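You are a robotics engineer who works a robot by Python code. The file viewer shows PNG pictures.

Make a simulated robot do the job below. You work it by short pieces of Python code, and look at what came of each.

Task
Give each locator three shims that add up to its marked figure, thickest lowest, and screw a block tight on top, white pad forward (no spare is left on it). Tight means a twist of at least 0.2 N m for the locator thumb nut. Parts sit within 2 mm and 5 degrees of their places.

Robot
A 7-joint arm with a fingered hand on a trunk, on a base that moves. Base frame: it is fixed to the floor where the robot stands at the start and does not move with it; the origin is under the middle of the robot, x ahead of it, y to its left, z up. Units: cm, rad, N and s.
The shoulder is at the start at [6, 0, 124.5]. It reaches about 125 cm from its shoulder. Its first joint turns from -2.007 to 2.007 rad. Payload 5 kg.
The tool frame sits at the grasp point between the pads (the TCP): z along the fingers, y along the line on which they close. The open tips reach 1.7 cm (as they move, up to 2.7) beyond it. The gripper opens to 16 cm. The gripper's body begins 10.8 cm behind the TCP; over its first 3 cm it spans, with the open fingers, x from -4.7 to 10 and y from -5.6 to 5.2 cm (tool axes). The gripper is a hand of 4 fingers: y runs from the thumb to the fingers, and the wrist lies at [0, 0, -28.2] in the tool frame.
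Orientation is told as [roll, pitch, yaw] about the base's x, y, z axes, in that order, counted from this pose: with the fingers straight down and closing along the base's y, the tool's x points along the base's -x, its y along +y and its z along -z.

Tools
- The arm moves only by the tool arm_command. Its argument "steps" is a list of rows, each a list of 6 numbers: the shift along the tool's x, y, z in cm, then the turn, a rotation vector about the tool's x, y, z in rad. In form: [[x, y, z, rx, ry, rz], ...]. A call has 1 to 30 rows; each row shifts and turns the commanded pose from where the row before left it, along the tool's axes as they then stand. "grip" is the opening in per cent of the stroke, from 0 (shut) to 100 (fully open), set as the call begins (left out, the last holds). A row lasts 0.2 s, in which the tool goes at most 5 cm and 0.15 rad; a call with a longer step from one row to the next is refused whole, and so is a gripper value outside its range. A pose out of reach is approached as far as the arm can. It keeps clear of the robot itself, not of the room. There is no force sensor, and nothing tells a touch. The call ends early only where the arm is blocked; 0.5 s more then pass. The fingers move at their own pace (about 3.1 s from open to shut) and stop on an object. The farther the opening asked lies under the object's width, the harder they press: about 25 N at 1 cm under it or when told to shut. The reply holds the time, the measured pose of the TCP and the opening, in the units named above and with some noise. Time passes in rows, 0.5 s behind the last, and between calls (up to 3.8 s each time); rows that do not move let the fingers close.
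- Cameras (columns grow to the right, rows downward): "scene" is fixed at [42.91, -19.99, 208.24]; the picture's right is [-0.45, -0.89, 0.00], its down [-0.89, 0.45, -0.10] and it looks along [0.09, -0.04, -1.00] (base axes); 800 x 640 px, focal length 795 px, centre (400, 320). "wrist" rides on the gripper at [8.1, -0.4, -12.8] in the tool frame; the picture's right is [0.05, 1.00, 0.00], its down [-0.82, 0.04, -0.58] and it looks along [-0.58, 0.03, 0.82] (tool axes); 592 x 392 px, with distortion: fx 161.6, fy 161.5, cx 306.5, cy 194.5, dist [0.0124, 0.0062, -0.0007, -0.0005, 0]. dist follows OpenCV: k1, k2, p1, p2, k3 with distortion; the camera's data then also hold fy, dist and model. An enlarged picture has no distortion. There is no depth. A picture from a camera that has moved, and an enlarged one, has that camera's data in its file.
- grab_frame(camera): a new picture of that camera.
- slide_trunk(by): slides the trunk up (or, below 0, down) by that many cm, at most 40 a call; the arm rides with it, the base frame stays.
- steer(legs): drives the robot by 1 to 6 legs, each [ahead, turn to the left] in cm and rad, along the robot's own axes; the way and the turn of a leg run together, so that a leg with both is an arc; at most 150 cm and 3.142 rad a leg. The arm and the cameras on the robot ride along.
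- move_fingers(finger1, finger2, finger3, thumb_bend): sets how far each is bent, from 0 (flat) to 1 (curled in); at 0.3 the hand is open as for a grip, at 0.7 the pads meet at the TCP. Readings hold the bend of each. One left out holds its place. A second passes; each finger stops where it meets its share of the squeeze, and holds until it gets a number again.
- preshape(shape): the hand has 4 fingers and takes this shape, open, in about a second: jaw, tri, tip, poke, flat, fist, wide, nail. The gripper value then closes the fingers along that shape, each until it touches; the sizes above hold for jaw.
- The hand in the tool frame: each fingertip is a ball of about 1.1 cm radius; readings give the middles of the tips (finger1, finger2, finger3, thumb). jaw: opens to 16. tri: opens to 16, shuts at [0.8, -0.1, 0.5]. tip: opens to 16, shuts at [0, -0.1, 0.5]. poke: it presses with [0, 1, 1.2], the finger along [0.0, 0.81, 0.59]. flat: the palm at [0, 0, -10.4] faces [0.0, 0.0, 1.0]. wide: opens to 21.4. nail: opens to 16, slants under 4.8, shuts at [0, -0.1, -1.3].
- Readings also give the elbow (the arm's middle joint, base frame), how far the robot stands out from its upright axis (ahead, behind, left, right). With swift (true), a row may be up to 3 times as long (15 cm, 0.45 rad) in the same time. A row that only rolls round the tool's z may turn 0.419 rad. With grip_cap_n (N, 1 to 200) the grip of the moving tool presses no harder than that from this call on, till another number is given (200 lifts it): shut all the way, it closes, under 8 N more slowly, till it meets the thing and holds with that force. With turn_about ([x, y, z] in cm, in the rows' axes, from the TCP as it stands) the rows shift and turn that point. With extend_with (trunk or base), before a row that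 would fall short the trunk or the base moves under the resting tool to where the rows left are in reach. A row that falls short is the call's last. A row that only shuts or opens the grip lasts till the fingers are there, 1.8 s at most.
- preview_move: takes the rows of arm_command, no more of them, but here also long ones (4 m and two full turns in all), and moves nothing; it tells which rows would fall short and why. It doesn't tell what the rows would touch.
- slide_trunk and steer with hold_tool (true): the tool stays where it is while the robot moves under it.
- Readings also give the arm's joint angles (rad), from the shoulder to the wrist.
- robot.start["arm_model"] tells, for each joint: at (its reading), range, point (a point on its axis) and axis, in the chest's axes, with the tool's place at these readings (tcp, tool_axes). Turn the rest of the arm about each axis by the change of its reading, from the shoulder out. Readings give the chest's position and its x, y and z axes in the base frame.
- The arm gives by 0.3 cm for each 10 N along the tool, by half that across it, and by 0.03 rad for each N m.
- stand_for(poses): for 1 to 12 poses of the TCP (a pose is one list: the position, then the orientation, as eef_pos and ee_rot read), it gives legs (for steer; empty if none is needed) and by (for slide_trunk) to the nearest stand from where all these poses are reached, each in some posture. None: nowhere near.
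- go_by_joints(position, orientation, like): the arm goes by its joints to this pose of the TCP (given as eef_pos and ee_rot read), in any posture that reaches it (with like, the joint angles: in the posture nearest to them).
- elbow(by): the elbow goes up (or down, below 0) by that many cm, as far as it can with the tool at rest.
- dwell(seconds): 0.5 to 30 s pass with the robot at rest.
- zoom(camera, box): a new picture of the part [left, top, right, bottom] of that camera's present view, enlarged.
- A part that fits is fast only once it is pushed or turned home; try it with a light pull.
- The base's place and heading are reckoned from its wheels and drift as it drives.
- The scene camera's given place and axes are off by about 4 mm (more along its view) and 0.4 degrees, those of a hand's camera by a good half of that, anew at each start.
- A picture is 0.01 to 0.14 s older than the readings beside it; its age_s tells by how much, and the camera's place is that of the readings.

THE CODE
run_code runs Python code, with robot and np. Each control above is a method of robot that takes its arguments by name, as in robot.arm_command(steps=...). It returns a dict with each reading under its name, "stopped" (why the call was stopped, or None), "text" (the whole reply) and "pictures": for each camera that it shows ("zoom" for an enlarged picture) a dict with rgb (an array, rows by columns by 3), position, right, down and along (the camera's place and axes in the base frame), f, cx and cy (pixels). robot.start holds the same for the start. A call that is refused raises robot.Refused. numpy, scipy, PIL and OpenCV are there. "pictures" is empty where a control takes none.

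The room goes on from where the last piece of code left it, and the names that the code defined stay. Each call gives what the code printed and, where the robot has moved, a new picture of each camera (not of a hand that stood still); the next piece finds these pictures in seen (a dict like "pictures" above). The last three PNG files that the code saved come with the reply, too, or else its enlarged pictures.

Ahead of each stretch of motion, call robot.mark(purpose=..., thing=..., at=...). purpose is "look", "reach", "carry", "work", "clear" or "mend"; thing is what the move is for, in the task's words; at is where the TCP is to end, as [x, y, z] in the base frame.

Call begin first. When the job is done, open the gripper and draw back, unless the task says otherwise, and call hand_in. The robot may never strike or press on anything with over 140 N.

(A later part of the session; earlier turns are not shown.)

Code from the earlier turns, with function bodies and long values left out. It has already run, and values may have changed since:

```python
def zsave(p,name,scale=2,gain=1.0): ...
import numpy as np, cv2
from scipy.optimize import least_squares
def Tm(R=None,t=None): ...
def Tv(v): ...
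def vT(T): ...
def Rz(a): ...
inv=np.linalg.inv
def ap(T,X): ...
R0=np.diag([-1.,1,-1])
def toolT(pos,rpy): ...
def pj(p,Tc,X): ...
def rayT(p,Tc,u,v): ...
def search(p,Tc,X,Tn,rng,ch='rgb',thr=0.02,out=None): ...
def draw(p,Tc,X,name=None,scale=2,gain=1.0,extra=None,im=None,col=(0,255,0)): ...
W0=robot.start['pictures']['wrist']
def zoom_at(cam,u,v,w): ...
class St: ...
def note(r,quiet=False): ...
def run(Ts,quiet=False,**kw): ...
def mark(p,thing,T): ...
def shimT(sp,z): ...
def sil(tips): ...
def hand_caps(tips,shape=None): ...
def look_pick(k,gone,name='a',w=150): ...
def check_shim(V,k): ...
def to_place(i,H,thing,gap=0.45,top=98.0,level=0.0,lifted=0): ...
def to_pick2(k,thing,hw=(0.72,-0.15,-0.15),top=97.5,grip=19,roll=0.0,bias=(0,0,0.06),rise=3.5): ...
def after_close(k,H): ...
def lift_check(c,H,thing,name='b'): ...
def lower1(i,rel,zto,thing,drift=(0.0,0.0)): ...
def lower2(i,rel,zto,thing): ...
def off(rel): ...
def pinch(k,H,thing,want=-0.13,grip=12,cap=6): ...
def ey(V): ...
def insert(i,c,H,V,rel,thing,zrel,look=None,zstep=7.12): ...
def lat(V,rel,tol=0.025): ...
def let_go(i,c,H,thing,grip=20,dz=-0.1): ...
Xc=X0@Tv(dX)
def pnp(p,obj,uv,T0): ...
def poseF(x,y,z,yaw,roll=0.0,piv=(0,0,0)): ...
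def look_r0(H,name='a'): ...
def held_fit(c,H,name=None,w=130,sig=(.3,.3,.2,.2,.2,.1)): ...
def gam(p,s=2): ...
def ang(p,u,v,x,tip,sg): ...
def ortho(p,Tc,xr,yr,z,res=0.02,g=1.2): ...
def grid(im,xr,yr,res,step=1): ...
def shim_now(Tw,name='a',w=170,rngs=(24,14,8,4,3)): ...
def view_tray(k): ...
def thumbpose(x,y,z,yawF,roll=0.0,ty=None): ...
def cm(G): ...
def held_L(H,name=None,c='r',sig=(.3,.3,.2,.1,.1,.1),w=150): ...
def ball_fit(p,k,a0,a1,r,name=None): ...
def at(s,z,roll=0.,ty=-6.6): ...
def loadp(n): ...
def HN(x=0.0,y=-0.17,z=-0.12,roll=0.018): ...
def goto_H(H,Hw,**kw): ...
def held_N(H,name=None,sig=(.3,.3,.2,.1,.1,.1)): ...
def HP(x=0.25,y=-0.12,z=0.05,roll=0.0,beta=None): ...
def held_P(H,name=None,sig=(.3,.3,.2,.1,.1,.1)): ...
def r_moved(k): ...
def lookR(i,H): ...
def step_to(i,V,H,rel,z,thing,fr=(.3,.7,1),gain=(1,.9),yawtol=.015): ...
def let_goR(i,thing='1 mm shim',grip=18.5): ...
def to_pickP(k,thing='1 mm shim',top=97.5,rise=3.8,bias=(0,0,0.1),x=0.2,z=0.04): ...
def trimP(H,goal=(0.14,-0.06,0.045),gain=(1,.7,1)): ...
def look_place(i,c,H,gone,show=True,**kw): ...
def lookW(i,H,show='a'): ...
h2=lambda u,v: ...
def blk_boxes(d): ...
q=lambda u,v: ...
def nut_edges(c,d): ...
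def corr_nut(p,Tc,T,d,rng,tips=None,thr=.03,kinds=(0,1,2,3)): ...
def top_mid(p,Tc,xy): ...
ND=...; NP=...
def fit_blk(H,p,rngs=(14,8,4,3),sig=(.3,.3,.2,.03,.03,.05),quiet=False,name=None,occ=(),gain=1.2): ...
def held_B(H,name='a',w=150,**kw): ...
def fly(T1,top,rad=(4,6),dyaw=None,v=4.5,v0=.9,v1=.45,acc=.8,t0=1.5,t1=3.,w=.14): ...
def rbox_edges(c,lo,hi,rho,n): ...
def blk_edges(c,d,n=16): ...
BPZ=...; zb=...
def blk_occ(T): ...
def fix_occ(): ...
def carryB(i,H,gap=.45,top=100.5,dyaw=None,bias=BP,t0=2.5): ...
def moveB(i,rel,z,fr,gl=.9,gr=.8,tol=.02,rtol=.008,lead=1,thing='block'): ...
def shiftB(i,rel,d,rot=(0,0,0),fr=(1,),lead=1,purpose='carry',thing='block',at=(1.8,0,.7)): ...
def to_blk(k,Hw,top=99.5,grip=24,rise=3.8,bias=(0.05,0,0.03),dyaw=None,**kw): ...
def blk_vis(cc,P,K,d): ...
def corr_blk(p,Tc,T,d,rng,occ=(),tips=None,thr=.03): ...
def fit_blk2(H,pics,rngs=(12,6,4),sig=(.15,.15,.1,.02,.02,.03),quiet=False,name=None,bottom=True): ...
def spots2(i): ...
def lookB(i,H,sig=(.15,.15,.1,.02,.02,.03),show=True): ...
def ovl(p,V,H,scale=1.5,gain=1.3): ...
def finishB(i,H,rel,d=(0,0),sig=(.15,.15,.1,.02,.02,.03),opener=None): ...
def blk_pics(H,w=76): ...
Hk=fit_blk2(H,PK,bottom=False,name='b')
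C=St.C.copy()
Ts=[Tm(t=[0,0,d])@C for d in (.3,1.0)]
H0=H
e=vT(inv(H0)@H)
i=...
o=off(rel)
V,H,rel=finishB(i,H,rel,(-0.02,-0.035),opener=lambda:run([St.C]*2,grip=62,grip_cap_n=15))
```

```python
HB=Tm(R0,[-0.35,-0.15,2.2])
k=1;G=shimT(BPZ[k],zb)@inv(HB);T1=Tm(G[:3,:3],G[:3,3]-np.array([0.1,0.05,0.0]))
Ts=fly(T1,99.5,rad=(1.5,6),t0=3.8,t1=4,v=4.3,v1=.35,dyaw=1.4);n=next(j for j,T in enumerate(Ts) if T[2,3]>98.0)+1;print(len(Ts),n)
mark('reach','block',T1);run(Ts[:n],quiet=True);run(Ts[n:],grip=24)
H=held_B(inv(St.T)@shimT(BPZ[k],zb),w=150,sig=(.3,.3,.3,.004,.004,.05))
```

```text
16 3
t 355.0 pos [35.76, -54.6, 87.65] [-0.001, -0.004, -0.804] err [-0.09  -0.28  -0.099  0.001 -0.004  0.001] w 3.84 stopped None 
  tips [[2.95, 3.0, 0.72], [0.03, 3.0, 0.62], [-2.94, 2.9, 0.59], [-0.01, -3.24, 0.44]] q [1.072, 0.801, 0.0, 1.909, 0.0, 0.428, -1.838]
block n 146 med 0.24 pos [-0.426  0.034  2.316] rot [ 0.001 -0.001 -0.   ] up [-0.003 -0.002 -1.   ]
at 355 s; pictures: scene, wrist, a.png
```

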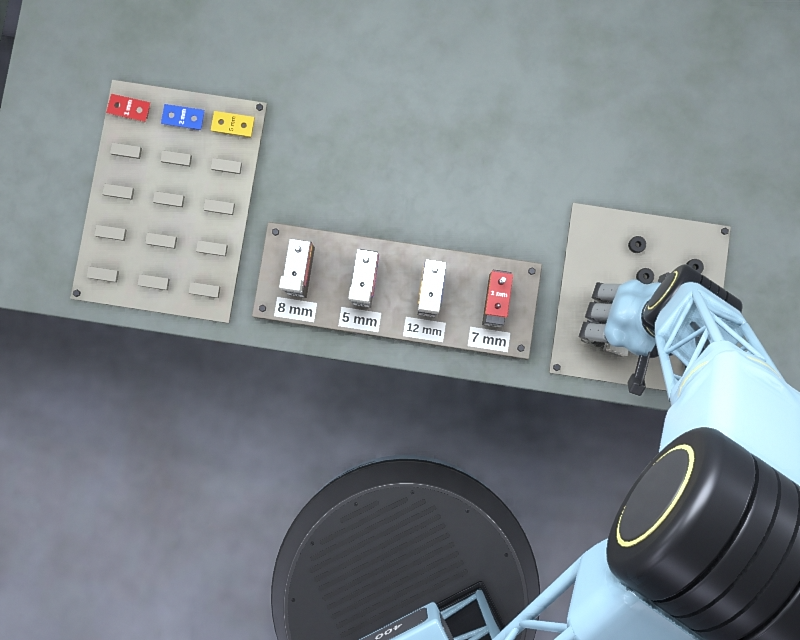

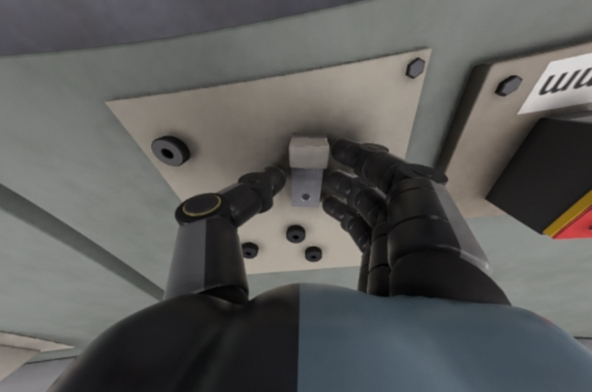

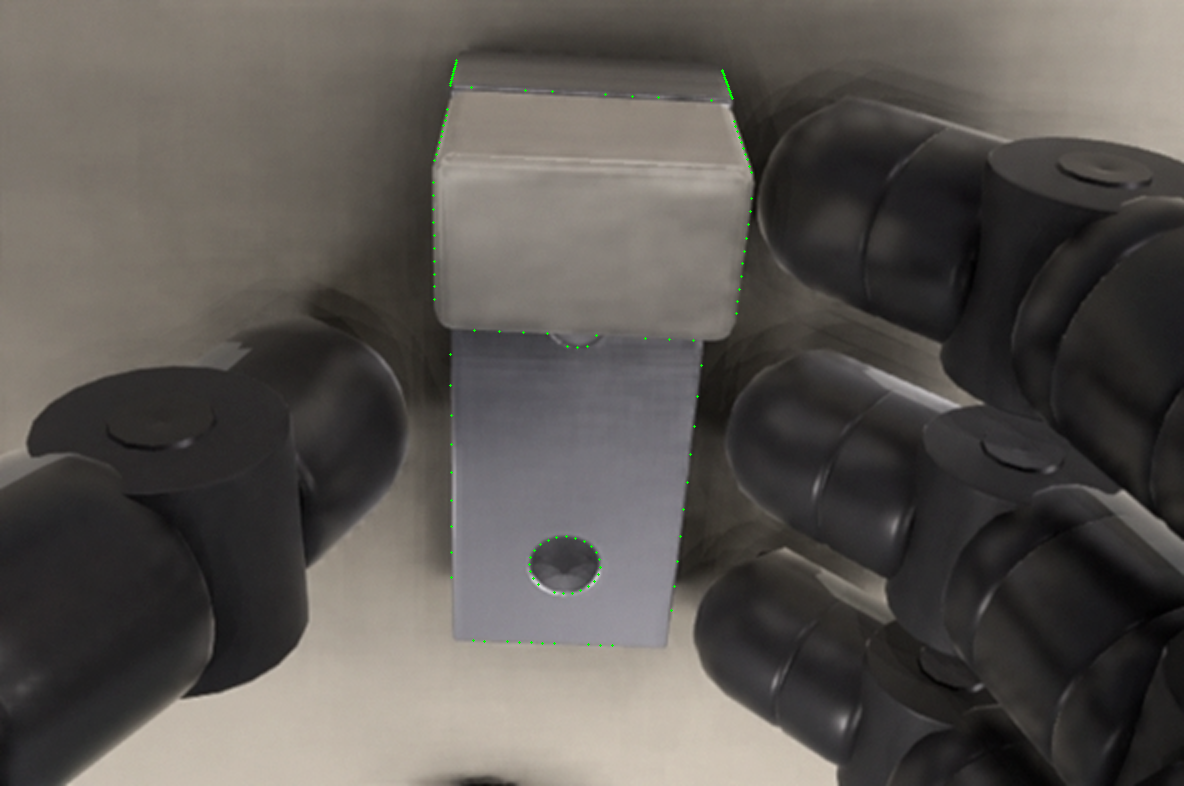

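```python
d=np.array([0,0.12,0.19]);T1=St.C@Tm(t=d);mark('reach','block',T1);run([T1],quiet=True);run([T1]*2,grip=10,grip_cap_n=15)
H=held_B(Tm(t=-d)@H,w=150,sig=(.3,.3,.3,.004,.004,.05),name='b')
if abs(H[1,3]+.11)<.12 and H[2,3]<2.22 and 2.3<St.r['width']<2.9:
    i=3;carryB(i,H,bias=np.array([0.05,0.04,0.0]),t0=3.0);V,H,rel=lookB(i,H)
```

```text
t 356.7 pos [35.82, -54.42, 87.5] [-0.001, -0.002, -0.806] err [-0.003 -0.232 -0.139  0.001 -0.002  0.003] w 2.61 stopped None 
  tips [[3.0, 2.24, 0.63], [0.04, 2.3, 0.61], [-3.0, 2.37, 0.53], [-0.02, -2.49, 0.42]] q [1.07, 0.805, 0.0, 1.913, 0.0, 0.421, -1.836]
block n 139 med 0.24 pos [-0.48  -0.087  2.05 ] rot [0.    0.    0.008] up [-0.003 -0.002 -1.   ]
rows 12
t 359.5 pos [48.21, -39.02, 97.15] [-0.004, -0.005, -0.632] err [ 0.035 -0.214  0.015  0.002 -0.002  0.004] w 2.61 stopped None 
  tips [[3.0, 2.24, 0.63], [0.04, 2.3, 0.61], [-3.0, 2.37, 0.53], [-0.02, -2.49, 0.42]] q [0.785, 0.586, 0.049, 2.051, -0.066, 0.503, -1.621]
view n 179 med 0.17 d [ 0.051 -0.03   0.093  0.001 -0.    -0.001] act [ 48.193 -38.82   97.094] [-0.004 -0.002 -0.635]
block n 229 med 0.34 pos [-0.496 -0.074  2.091] up [-0.001 -0.003 -1.   ] long [-1.     0.013  0.001]
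in fixture [-0.17  -0.118  8.628 -0.002 -0.001 -0.004] stud hole [-0.171 -0.125  8.63 ] dowel hole [-0.17  -0.112  8.626] 
   slip [ 0.016  0.013 -0.041  0.001 -0.002  0.003]
at 360 s; pictures: scene, wrist, b.png, a.png
```

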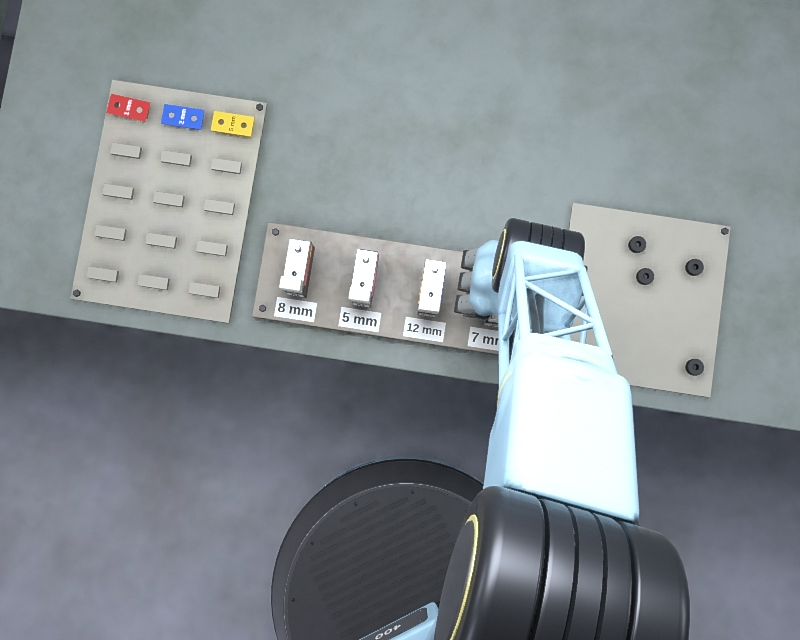

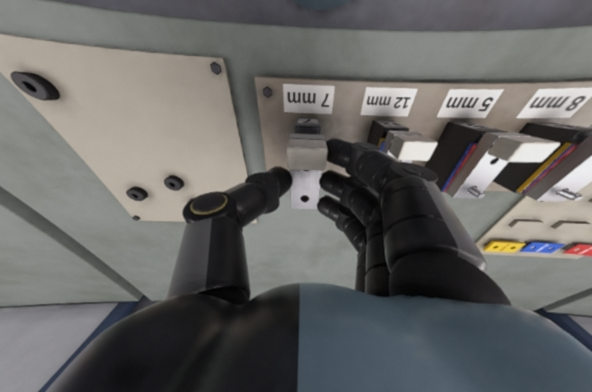

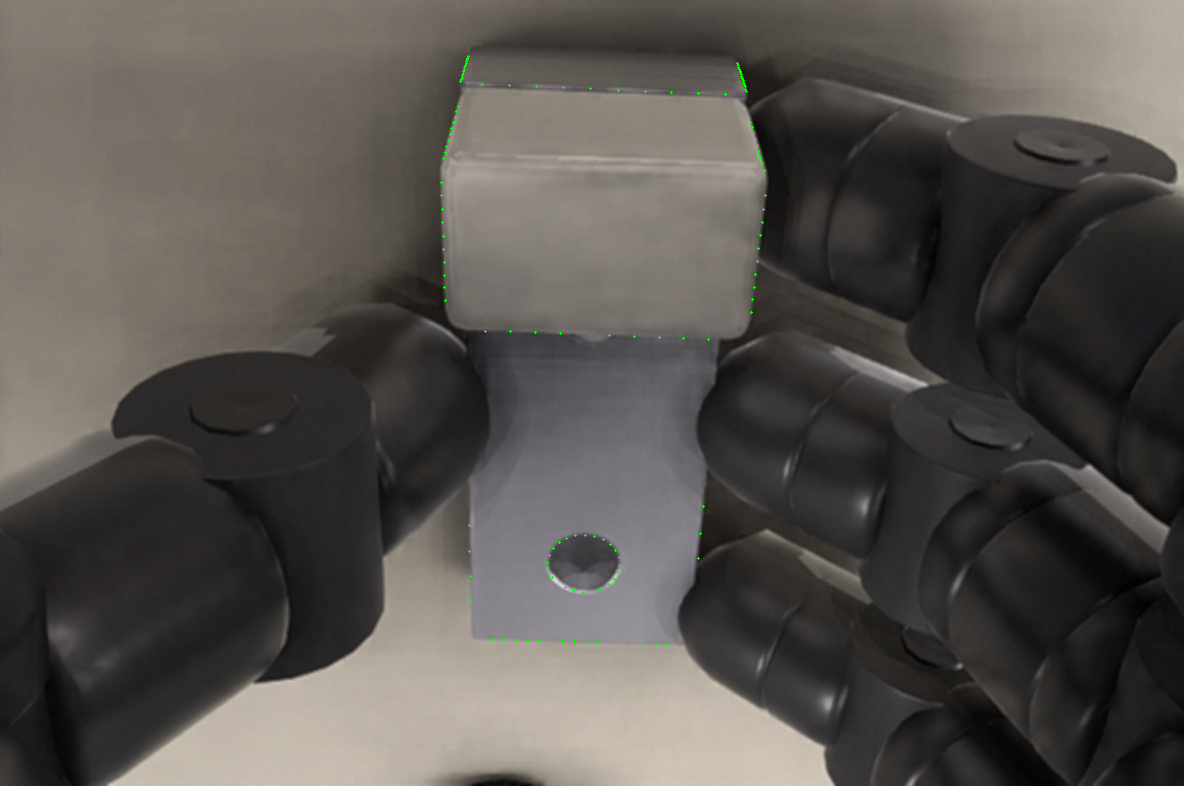

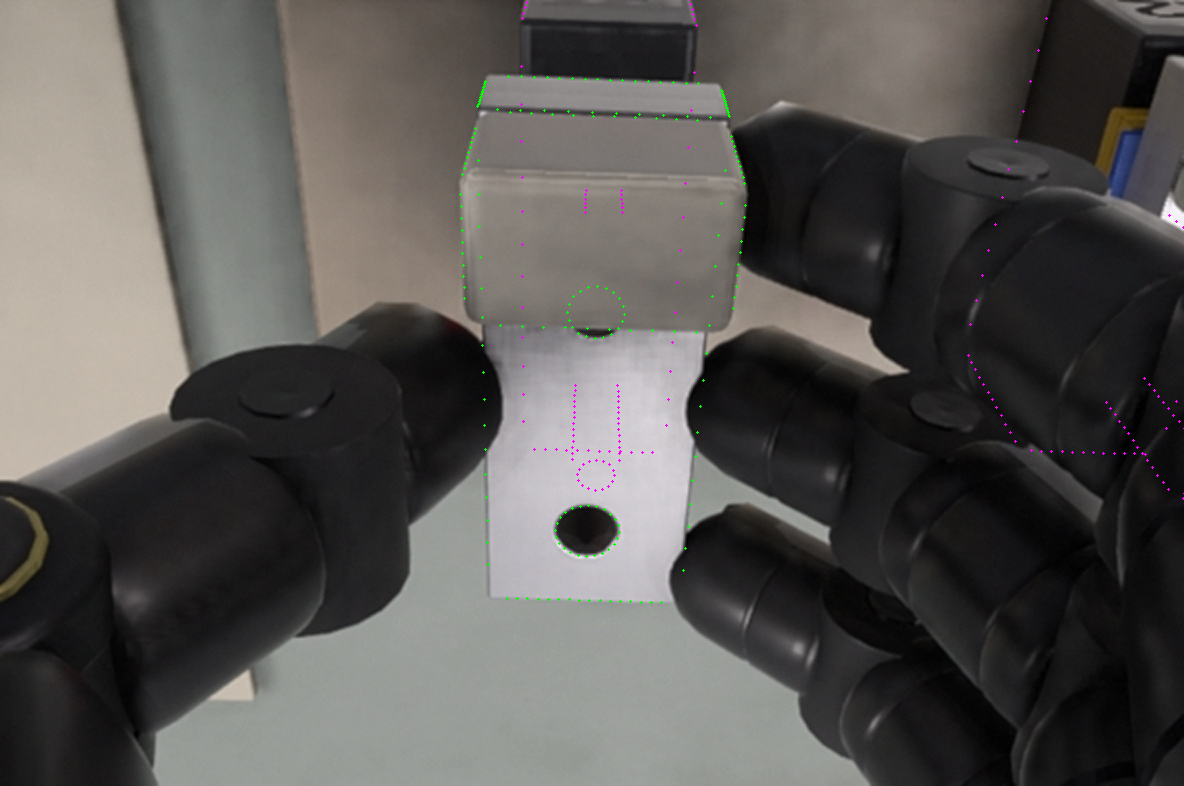

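```python
shiftB(i,rel,(0.125,0.1,-0.4),fr=(.25,1));V,H,rel=lookB(i,H,show=False)
o=off(rel)
if np.linalg.norm(o[:2])<.11 and o[2]<8.32:
    d=-.5*(o[:2]-[-0.025,0]);shiftB(i,rel,(*d,7.12-o[2]),fr=(.12,.55,1));V,H,rel=lookB(i,H)
```

```text
view n 175 med 0.11 d [0.126 0.024 0.134 0.    0.    0.001] act [ 48.395 -38.801  96.652] [-0.004 -0.002 -0.635]
block n 227 med 0.35 pos [-0.496 -0.075  2.09 ] up [-0.001 -0.003 -1.   ] long [-1.     0.012  0.001]
in fixture [-0.018  0.014  8.187 -0.002 -0.001 -0.004] stud hole [-0.018  0.007  8.189] dowel hole [-0.018  0.02   8.185] 
   slip [-0.    -0.001  0.     0.    -0.    -0.   ]
view n 168 med 0.16 d [ 0.03   0.099  0.236  0.     0.    -0.001] act [ 48.455 -38.783  95.665] [-0.004 -0.001 -0.635]
block n 226 med 0.33 pos [-0.496 -0.099  2.103] up [-0.002 -0.003 -1.   ] long [-1.     0.006  0.002]
in fixture [ 0.018  0.038  7.188 -0.002  0.    -0.011] stud hole [0.018 0.019 7.187] dowel hole [0.018 0.057 7.188] 
   slip [-0.    -0.024 -0.013  0.     0.001 -0.007]
at 361 s; pictures: scene, wrist, a.png
```

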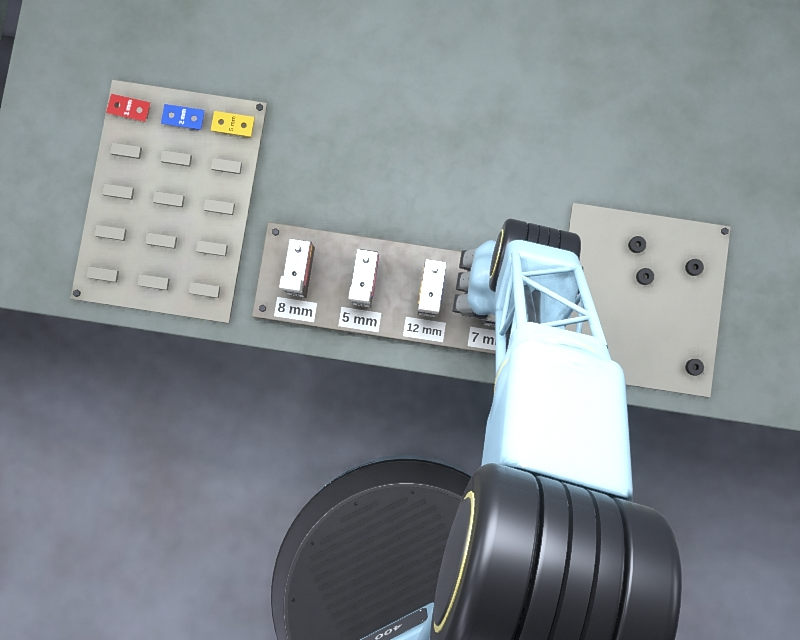

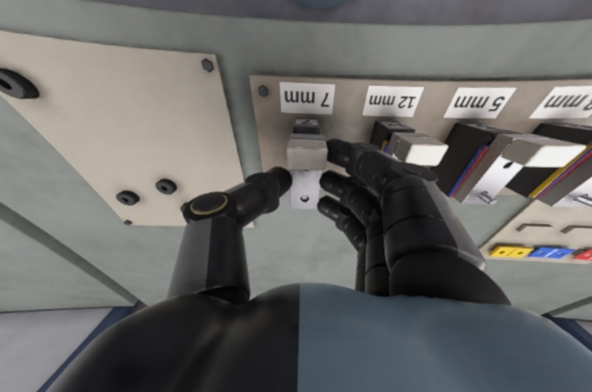

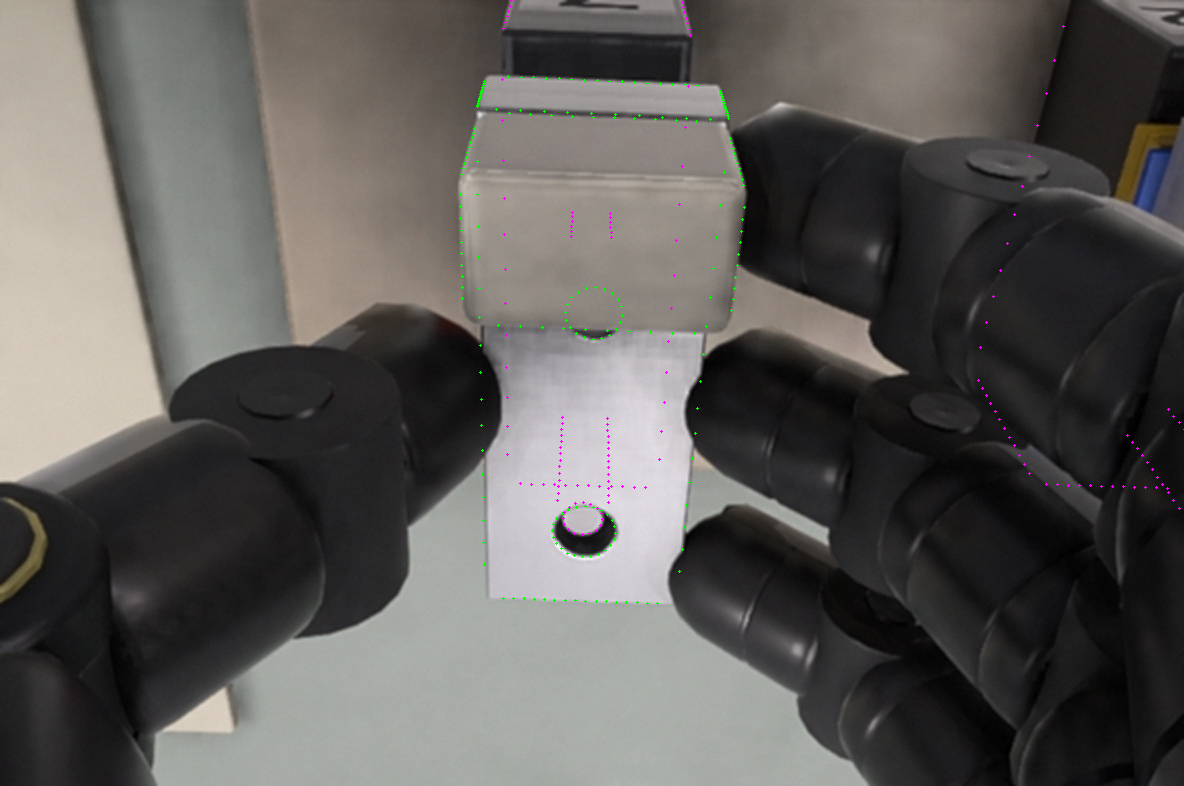

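```python
V,H,rel=finishB(i,H,rel,(-0.025,-0.03))
```

```text
view n 190 med 0.19 d [-0.004  0.121  0.004 -0.002  0.001  0.001] act [ 48.406 -38.769  94.99 ] [-0.005 -0.001 -0.635]
block n 225 med 0.33 pos [-0.492 -0.085  2.096] up [-0.002 -0.004 -1.   ] long [-1.     0.009  0.002]
in fixture [-0.033  0.034  6.519 -0.001  0.001 -0.007] stud hole [-0.033  0.022  6.517] dowel hole [-0.033  0.047  6.521] 
   slip [-0.003  0.015  0.007  0.001  0.001  0.003]
view n 220 med 0.31 d [ 0.05   0.085  0.124  0.002  0.001 -0.001] act [ 48.425 -38.81   94.06 ] [-0.004 -0.003 -0.635]
block n 223 med 0.37 pos [-0.486 -0.067  2.088] up [-0.005 -0.005 -1.   ] long [-1.     0.014  0.005]
in fixture [ 0.004  0.031  5.598  0.001  0.002 -0.002] stud hole [0.004 0.028 5.595] dowel hole [0.004 0.035 5.601] 
   slip [-0.006  0.018  0.008  0.001  0.002  0.005]
t 364.7 pos [48.37, -39.01, 94.03] [-0.003, -0.005, -0.632] err [ 0.017 -0.173 -0.01   0.001 -0.002  0.004] w 3.72 stopped None 
  tips [[2.99, 2.96, 0.66], [-0.02, 2.88, 0.67], [-2.99, 2.9, 0.59], [0.01, -3.16, 0.38]] q [0.768, 0.644, 0.031, 2.046, -0.054, 0.45, -1.63]
view n 215 med 0.3 d [ 0.036  0.088  0.133  0.002  0.002 -0.001] act [ 48.422 -38.802  94.076] [-0.004 -0.002 -0.635]
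block n 259 med 0.33 pos [-0.497 -0.078  2.113] up [-0.004 -0.005 -1.   ] long [-1.     0.012  0.004]
in fixture [ 0.005  0.025  5.588  0.001  0.002 -0.004] stud hole [0.005 0.018 5.585] dowel hole [0.005 0.033 5.591] 
   slip [ 0.011 -0.011 -0.025  0.    -0.001 -0.002]
SEATED
at 365 s; pictures: scene, wrist, a.png
```

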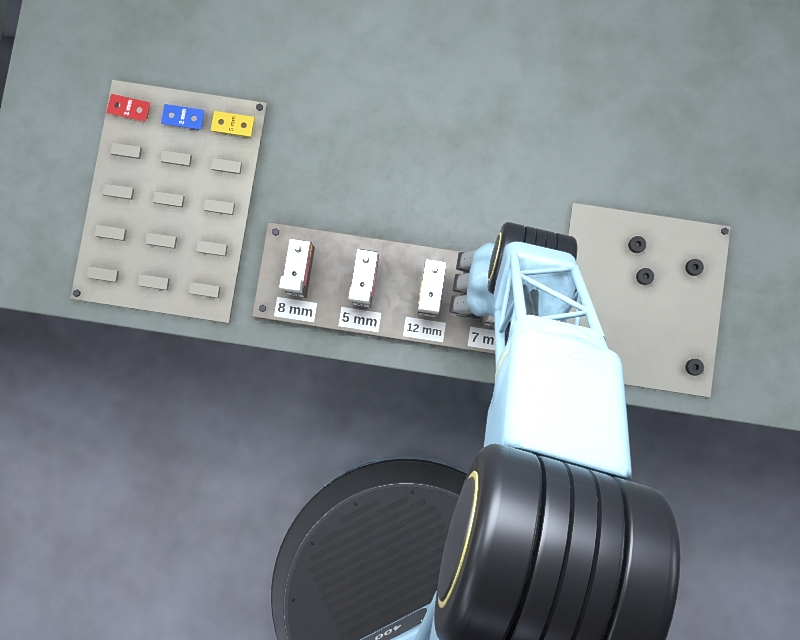

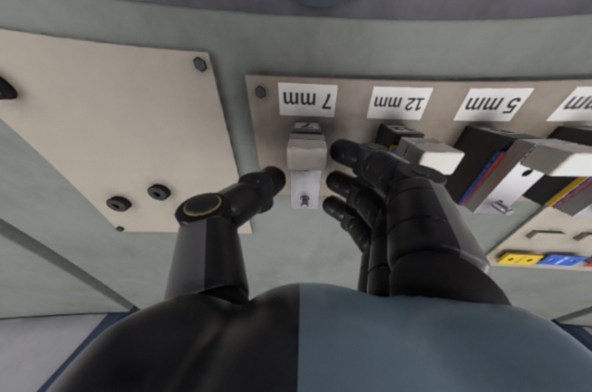

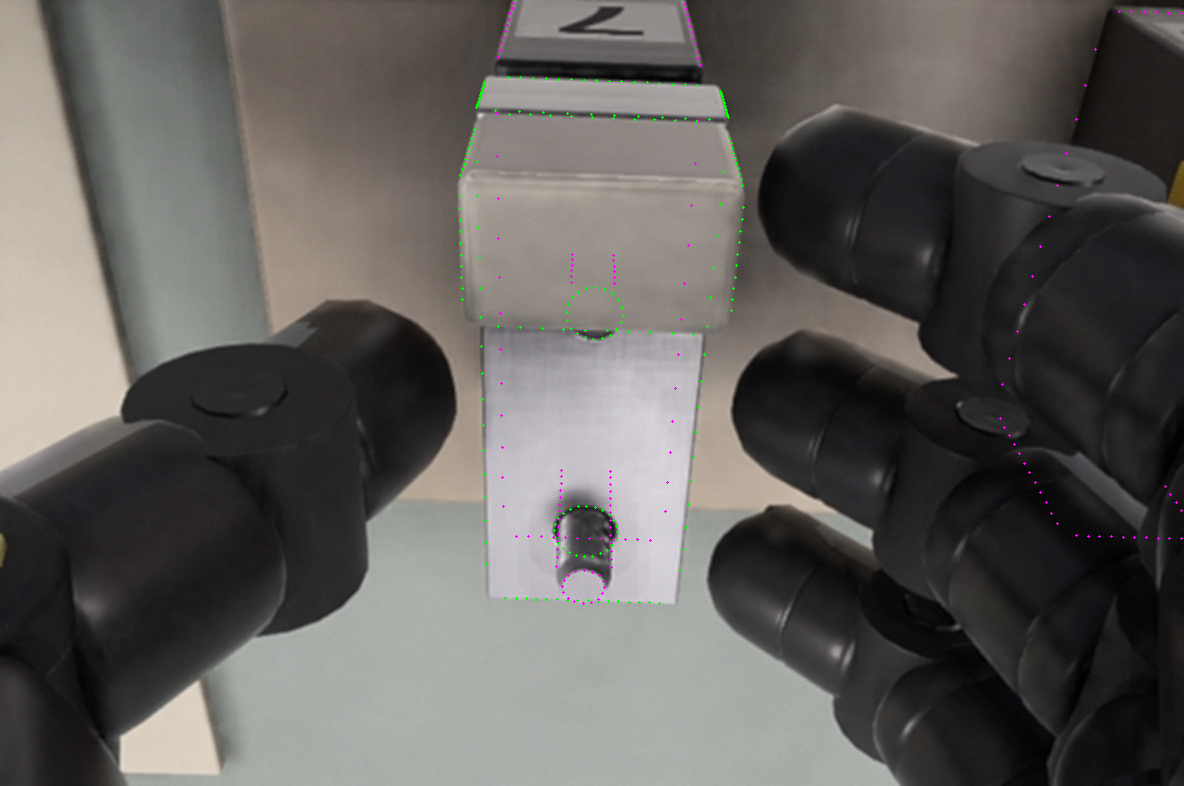

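```python
k=0;psi=0.0
G=toolT([*NP[k],zb+2.2],[0,0,psi])@Tm(t=[0.08,0.1,0]);T1=Tm(G[:3,:3],G[:3,3]-np.array([0.08,0.05,0.0]))
Ts=fly(T1,99.0,rad=(1.2,6),t0=3.8,t1=4,v=4.0,v1=.35);n=next(j for j,T in enumerate(Ts) if T[2,3]>98.2)+1;m=next(j for j,T in enumerate(Ts) if j>n and T[2,3]<92.5)
print(len(Ts),n,m,[T[2,3].round(1) for T in Ts])
mark('reach','thumb nut',T1);run(Ts[:n],quiet=True,grip_cap_n=200)
r=robot.move_fingers(finger1=1,finger3=1);note(r);print(r['bend'])
r=run(Ts[n:m]);print(r['bend']);TsRest=Ts[m:]
p=zoom_at('wrist',330,180,260);zsave(p,'a',2,1.5)
```

```text
14 3 10 [np.float64(95.2), np.float64(97.2), np.float64(99.0), np.float64(99.0), np.float64(99.0), np.float64(99.0), np.float64(99.0), np.float64(98.9), np.float64(97.1), np.float64(94.0), np.float64(91.3), np.float64(89.4), np.float64(88.1), np.float64(87.6)]
t 367.3 pos [47.98, -39.98, 99.13] [-0.004, -0.005, -0.598] err [ 0.145 -0.017 -0.13   0.002 -0.002  0.003] w 2.43 stopped None 
  tips [[2.96, -1.38, -1.38], [-0.02, 2.88, 0.67], [-2.99, -1.24, -1.41], [0.01, -3.16, 0.38]] q [0.805, 0.564, 0.054, 2.032, -0.063, 0.543, -1.679]
[0.82, 0.6, 0.82, 0.61]
t 369.2 pos [41.15, -61.66, 94.19] [0.001, 0.003, -0.045] err [ 0.063 -0.233 -0.217 -0.001  0.003  0.004] w 4.2 stopped None 
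  tips [[3.01, -2.58, -4.38], [-0.02, 2.88, 0.67], [-2.94, -2.69, -4.54], [0.01, -3.16, 0.38]] q [1.18, 0.817, 0.183, 1.665, -0.218, 0.682, -2.409]
[0.96, 0.6, 0.97, 0.38]
at 369 s; pictures: scene, wrist, a.png
```

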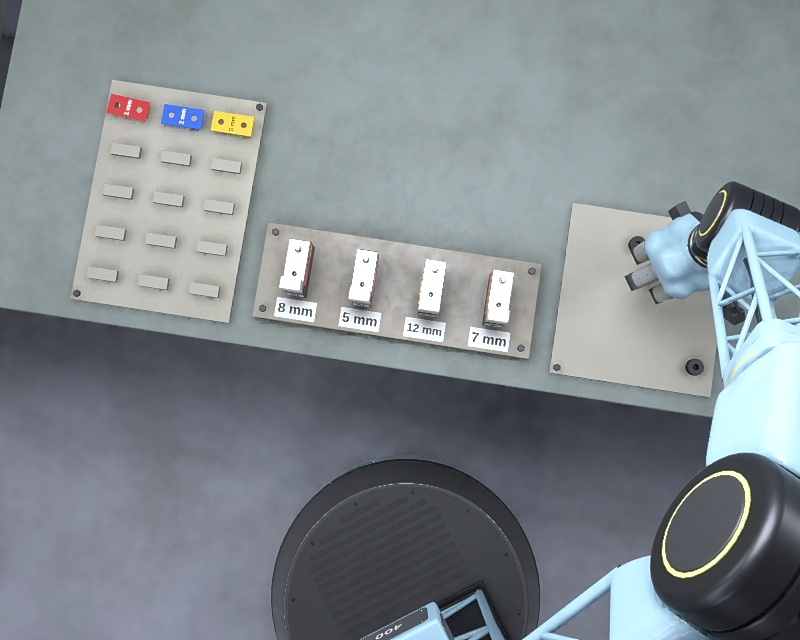

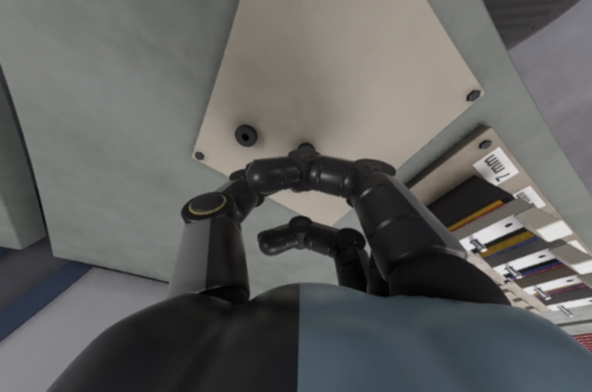

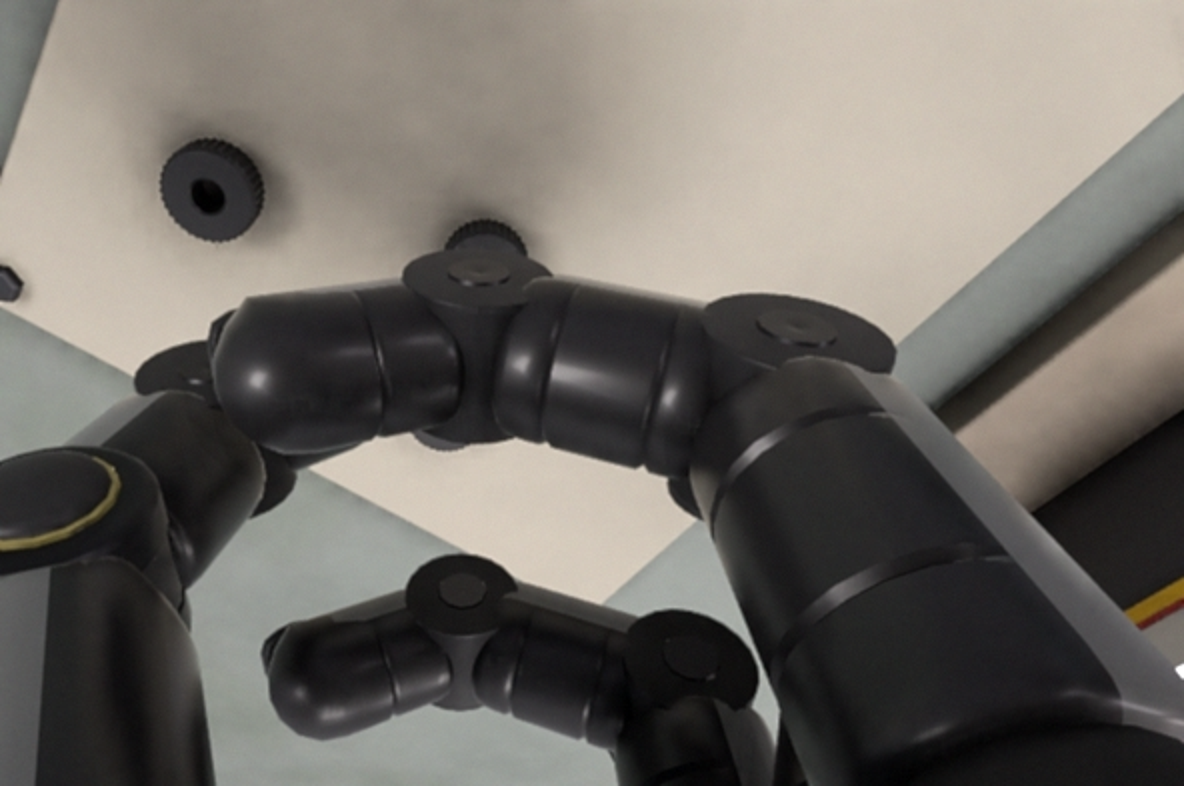

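```python
r=robot.move_fingers(finger1=0.8);note(r);print(r['bend'])
HN=Tm(R0,[-0.08,-0.1,2.12])
p=zoom_at('wrist',315,175,150);P=nut_edges(ap(inv(HN),Xc[:3,3]),ND)[0];draw(p,Xc,ap(HN,P),'a',2,1.8)
```

```text
t 370.6 pos [41.3, -61.66, 94.08] [-0.004, 0.004, -0.045] err [-0.087 -0.227 -0.106  0.004  0.004  0.004] w 2.86 stopped None 
  tips [[3.07, -1.38, -2.17], [-0.02, 2.88, 0.67], [-3.04, -2.45, -5.2], [0.01, -3.16, 0.38]] q [1.178, 0.815, 0.182, 1.669, -0.22, 0.675, -2.407]
[0.85, 0.6, 1.0, 0.38]
at 371 s; pictures: scene, wrist, a.png
```

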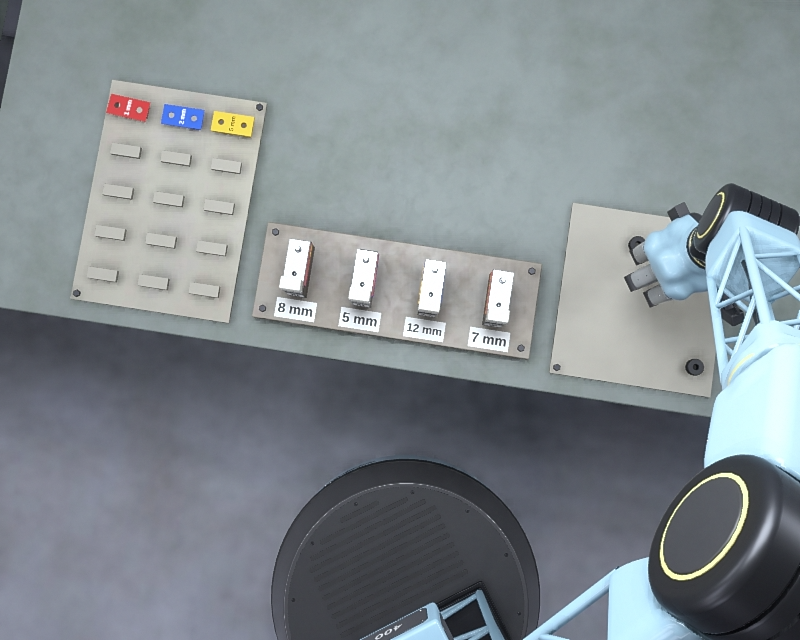

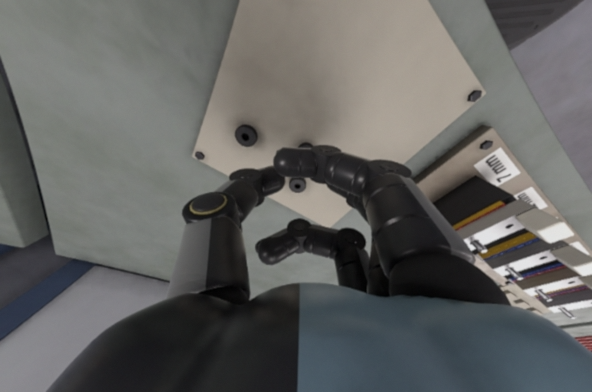

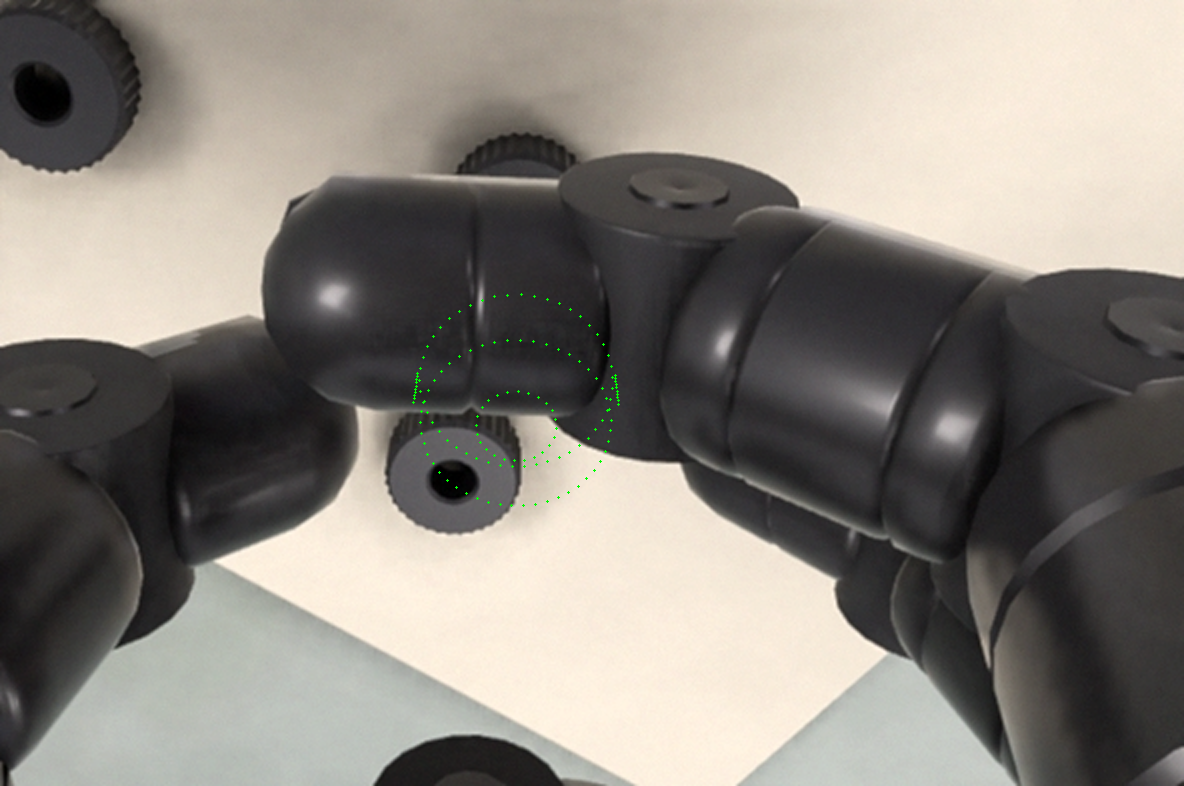

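```python
r=robot.grab_frame(camera='wrist');print({k:r[k] for k in r if k in('t','bend','fingertips','eef_pos')})
p=zoom_at('wrist',320,185,200);draw(p,Xc,ap(HN,P),'a',2,1.8);pF=p
def onx(p,u,v,x,s=2):
    o,d=rayT(p,Xc,(u+.5)/s-.5,(v+.5)/s-.5);return (o+d*(x-o[0])/d[0]).round(2)
```

```text
{}
at 371 s; pictures: a.png
```

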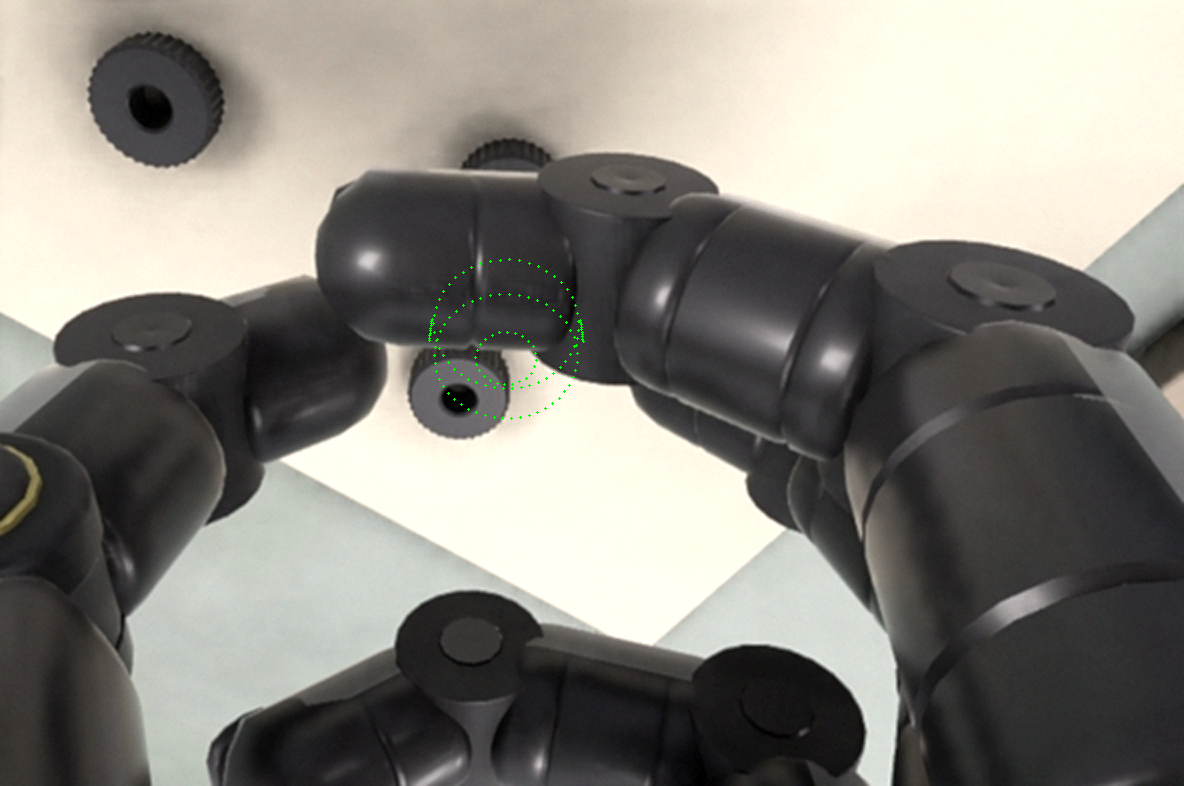

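```python
print('thumb DIP',onx(pF,151,331,1.45),onx(pF,56,340,1.4),onx(pF,247,325,1.4),'f1 DIP',onx(pF,628,178,4.2),onx(pF,539,180,4.1),onx(pF,718,192,4.1))
def fit_nut(H,p,rngs=(16,8,4,3),sig=(.3,.3,.3,.01,.01),quiet=False,name=None,kinds=(0,1,2,3),mask=None):
    x=np.zeros(5);T0=H.copy();mk=lambda x:T0@Tv(np.r_[x,0])
    for rng in rngs:
        T=mk(x);cc=ap(inv(T),Xc[:3,3]);P,Tn,K,ok0,sl=nut_edges(cc,ND);Pw=ap(T,P)
        uv,nn,g,ok=search(p,Xc,Pw,Tn@T[:3,:3].T,rng,'rgb',.025);ok&=ok0&np.isin(K,kinds)&~((K==0)&(sl<0.05)&(sl>-0.85)&False)
        cam=Xc[:3,3];d=Pw-cam;d/=np.linalg.norm(d,axis=1)[:,None]
        for j,t in enumerate(St.tips):
            q=t-cam;ok&=np.linalg.norm(q-(d@q)[:,None]*d,axis=1)>(1.38 if j==3 else 1.18)
        if mask is not None: ok&=mask(P,K)
        wt=np.where(K[ok]>=2,.4,1.)
        def f(x):
            res=((pj(p,Xc,ap(mk(x),P[ok]))-uv[ok])*nn[ok]).sum(1);sc=max(.8,rng/5)
            return np.r_[wt*np.sign(res)*sc*np.sqrt(np.log1p((res/sc)**2)),x/np.array(sig)]
        r=least_squares(f,x,x_scale='jac');x=r.x
    T=mk(x)
    if not quiet: print('nut n',ok.sum(),'med',np.median(abs(r.fun)).round(2),'bottom',T[:3,3].round(3),'top',ap(T,[0,0,1.2]).round(3),'up',T[:3,2].round(3))
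    if name: draw(p,Xc,ap(T,P[ok]),name,2,1.8)
    return T
def held_N(H,name='a',w=64,**kw):
    c=pj(W0,Xc,ap(H,[0,0,.9]))[0];p=zoom_at('wrist',c[0],c[1],w);St.pn=p;return fit_nut(H,p,name=name,**kw)
mark('reach','thumb nut',T1);r=robot.move_fingers(finger1=0.6);note(r,True)
run(TsRest)
H=held_N(Tm(inv(St.T)[:3,:3]@Rz(psi),ap(inv(St.T),[*NP[k],zb])),rngs=(24,14,8,4,3))
```

```text
thumb DIP [ 1.45 -4.92 -1.4 ] [ 1.4  -6.08 -1.66] [ 1.4  -3.73 -1.02] f1 DIP [ 4.2   1.07 -2.37] [ 4.1   0.09 -2.29] [ 4.1   2.09 -2.39]
t 373.1 pos [40.98, -61.64, 87.59] [-0.004, 0.002, -0.006] err [ 0.229 -0.169 -0.039  0.004  0.002  0.006] w 5.43 stopped None 
  tips [[3.02, 2.97, 0.65], [-0.02, 2.88, 0.67], [-3.04, -2.45, -5.2], [0.01, -3.16, 0.38]] q [1.175, 0.911, 0.173, 1.656, -0.253, 0.595, -2.421]
nut n 90 med 0.23 bottom [-0.312 -0.048  2.18 ] top [-0.31  -0.053  0.98 ] up [ 0.001 -0.004 -1.   ]
at 373 s; pictures: scene, wrist, a.png
```

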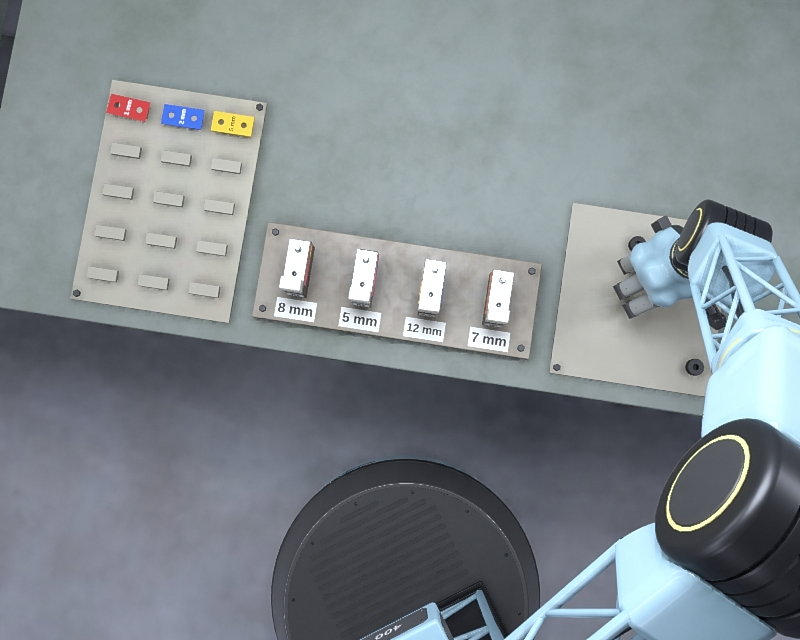

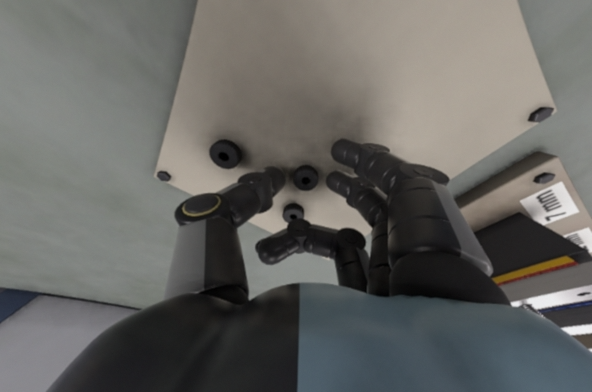

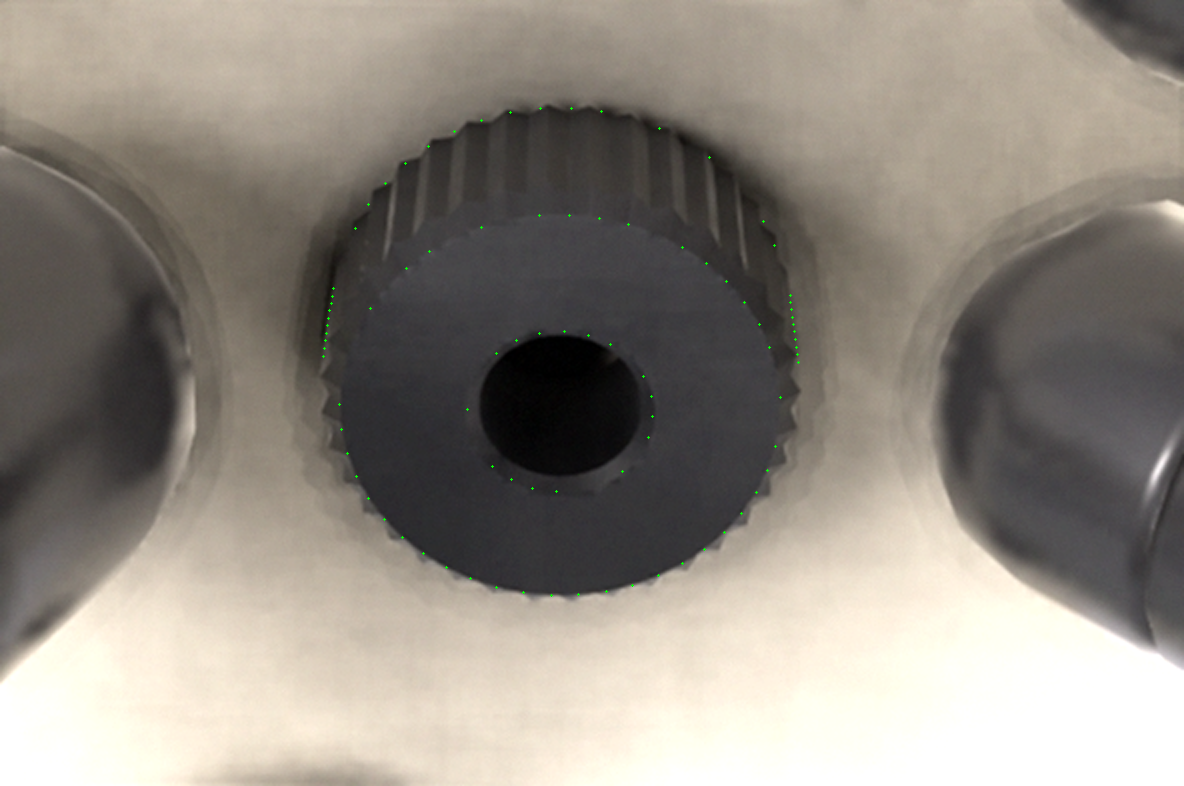

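```python
def ball_fit(p,t,R,a0,a1,z=None):
    cam=Xc[:3,3];c=np.array(t,float)+[-.08,-.08,.15]
    def sil_(c):
        d=c-cam;L=np.linalg.norm(d);d/=L;e1=np.array([0,1.,0]);e1-=d*(e1@d);e1/=np.linalg.norm(e1);e2=np.cross(d,e1);a=np.radians(np.linspace(a0,a1,25))[:,None]
        return c-d*R*R/L+R*np.sqrt(1-R*R/L/L)*(np.cos(a)*e1+np.sin(a)*e2),-np.sin(a)*e1+np.cos(a)*e2
    for rng in (16,8,4):
        P,Tn=sil_(c);uv,nn,g,ok=search(p,Xc,P,Tn,rng,'lin',.03);z0=c[2]
        x=least_squares(lambda x:((pj(p,Xc,sil_(np.r_[x,z0])[0][ok])-uv[ok])*nn[ok]).sum(1),c[:2],loss='cauchy').x;c=np.r_[x,z0]
    return c,sil_(c)[0]
p=zoom_at('wrist',306,180,90)
cf,Pf=ball_fit(p,[0,2.9,.6],1.1,120,240);ct,Pt=ball_fit(p,[0,-3.16,.4],1.3,-60,60);print(cf,ct);draw(p,Xc,np.vstack([Pf,Pt]),'a',2,1.6);
```

```text
[-0.026  3.008  0.75 ] [-0.085 -3.291  0.55 ]
at 373 s; pictures: a.png
```

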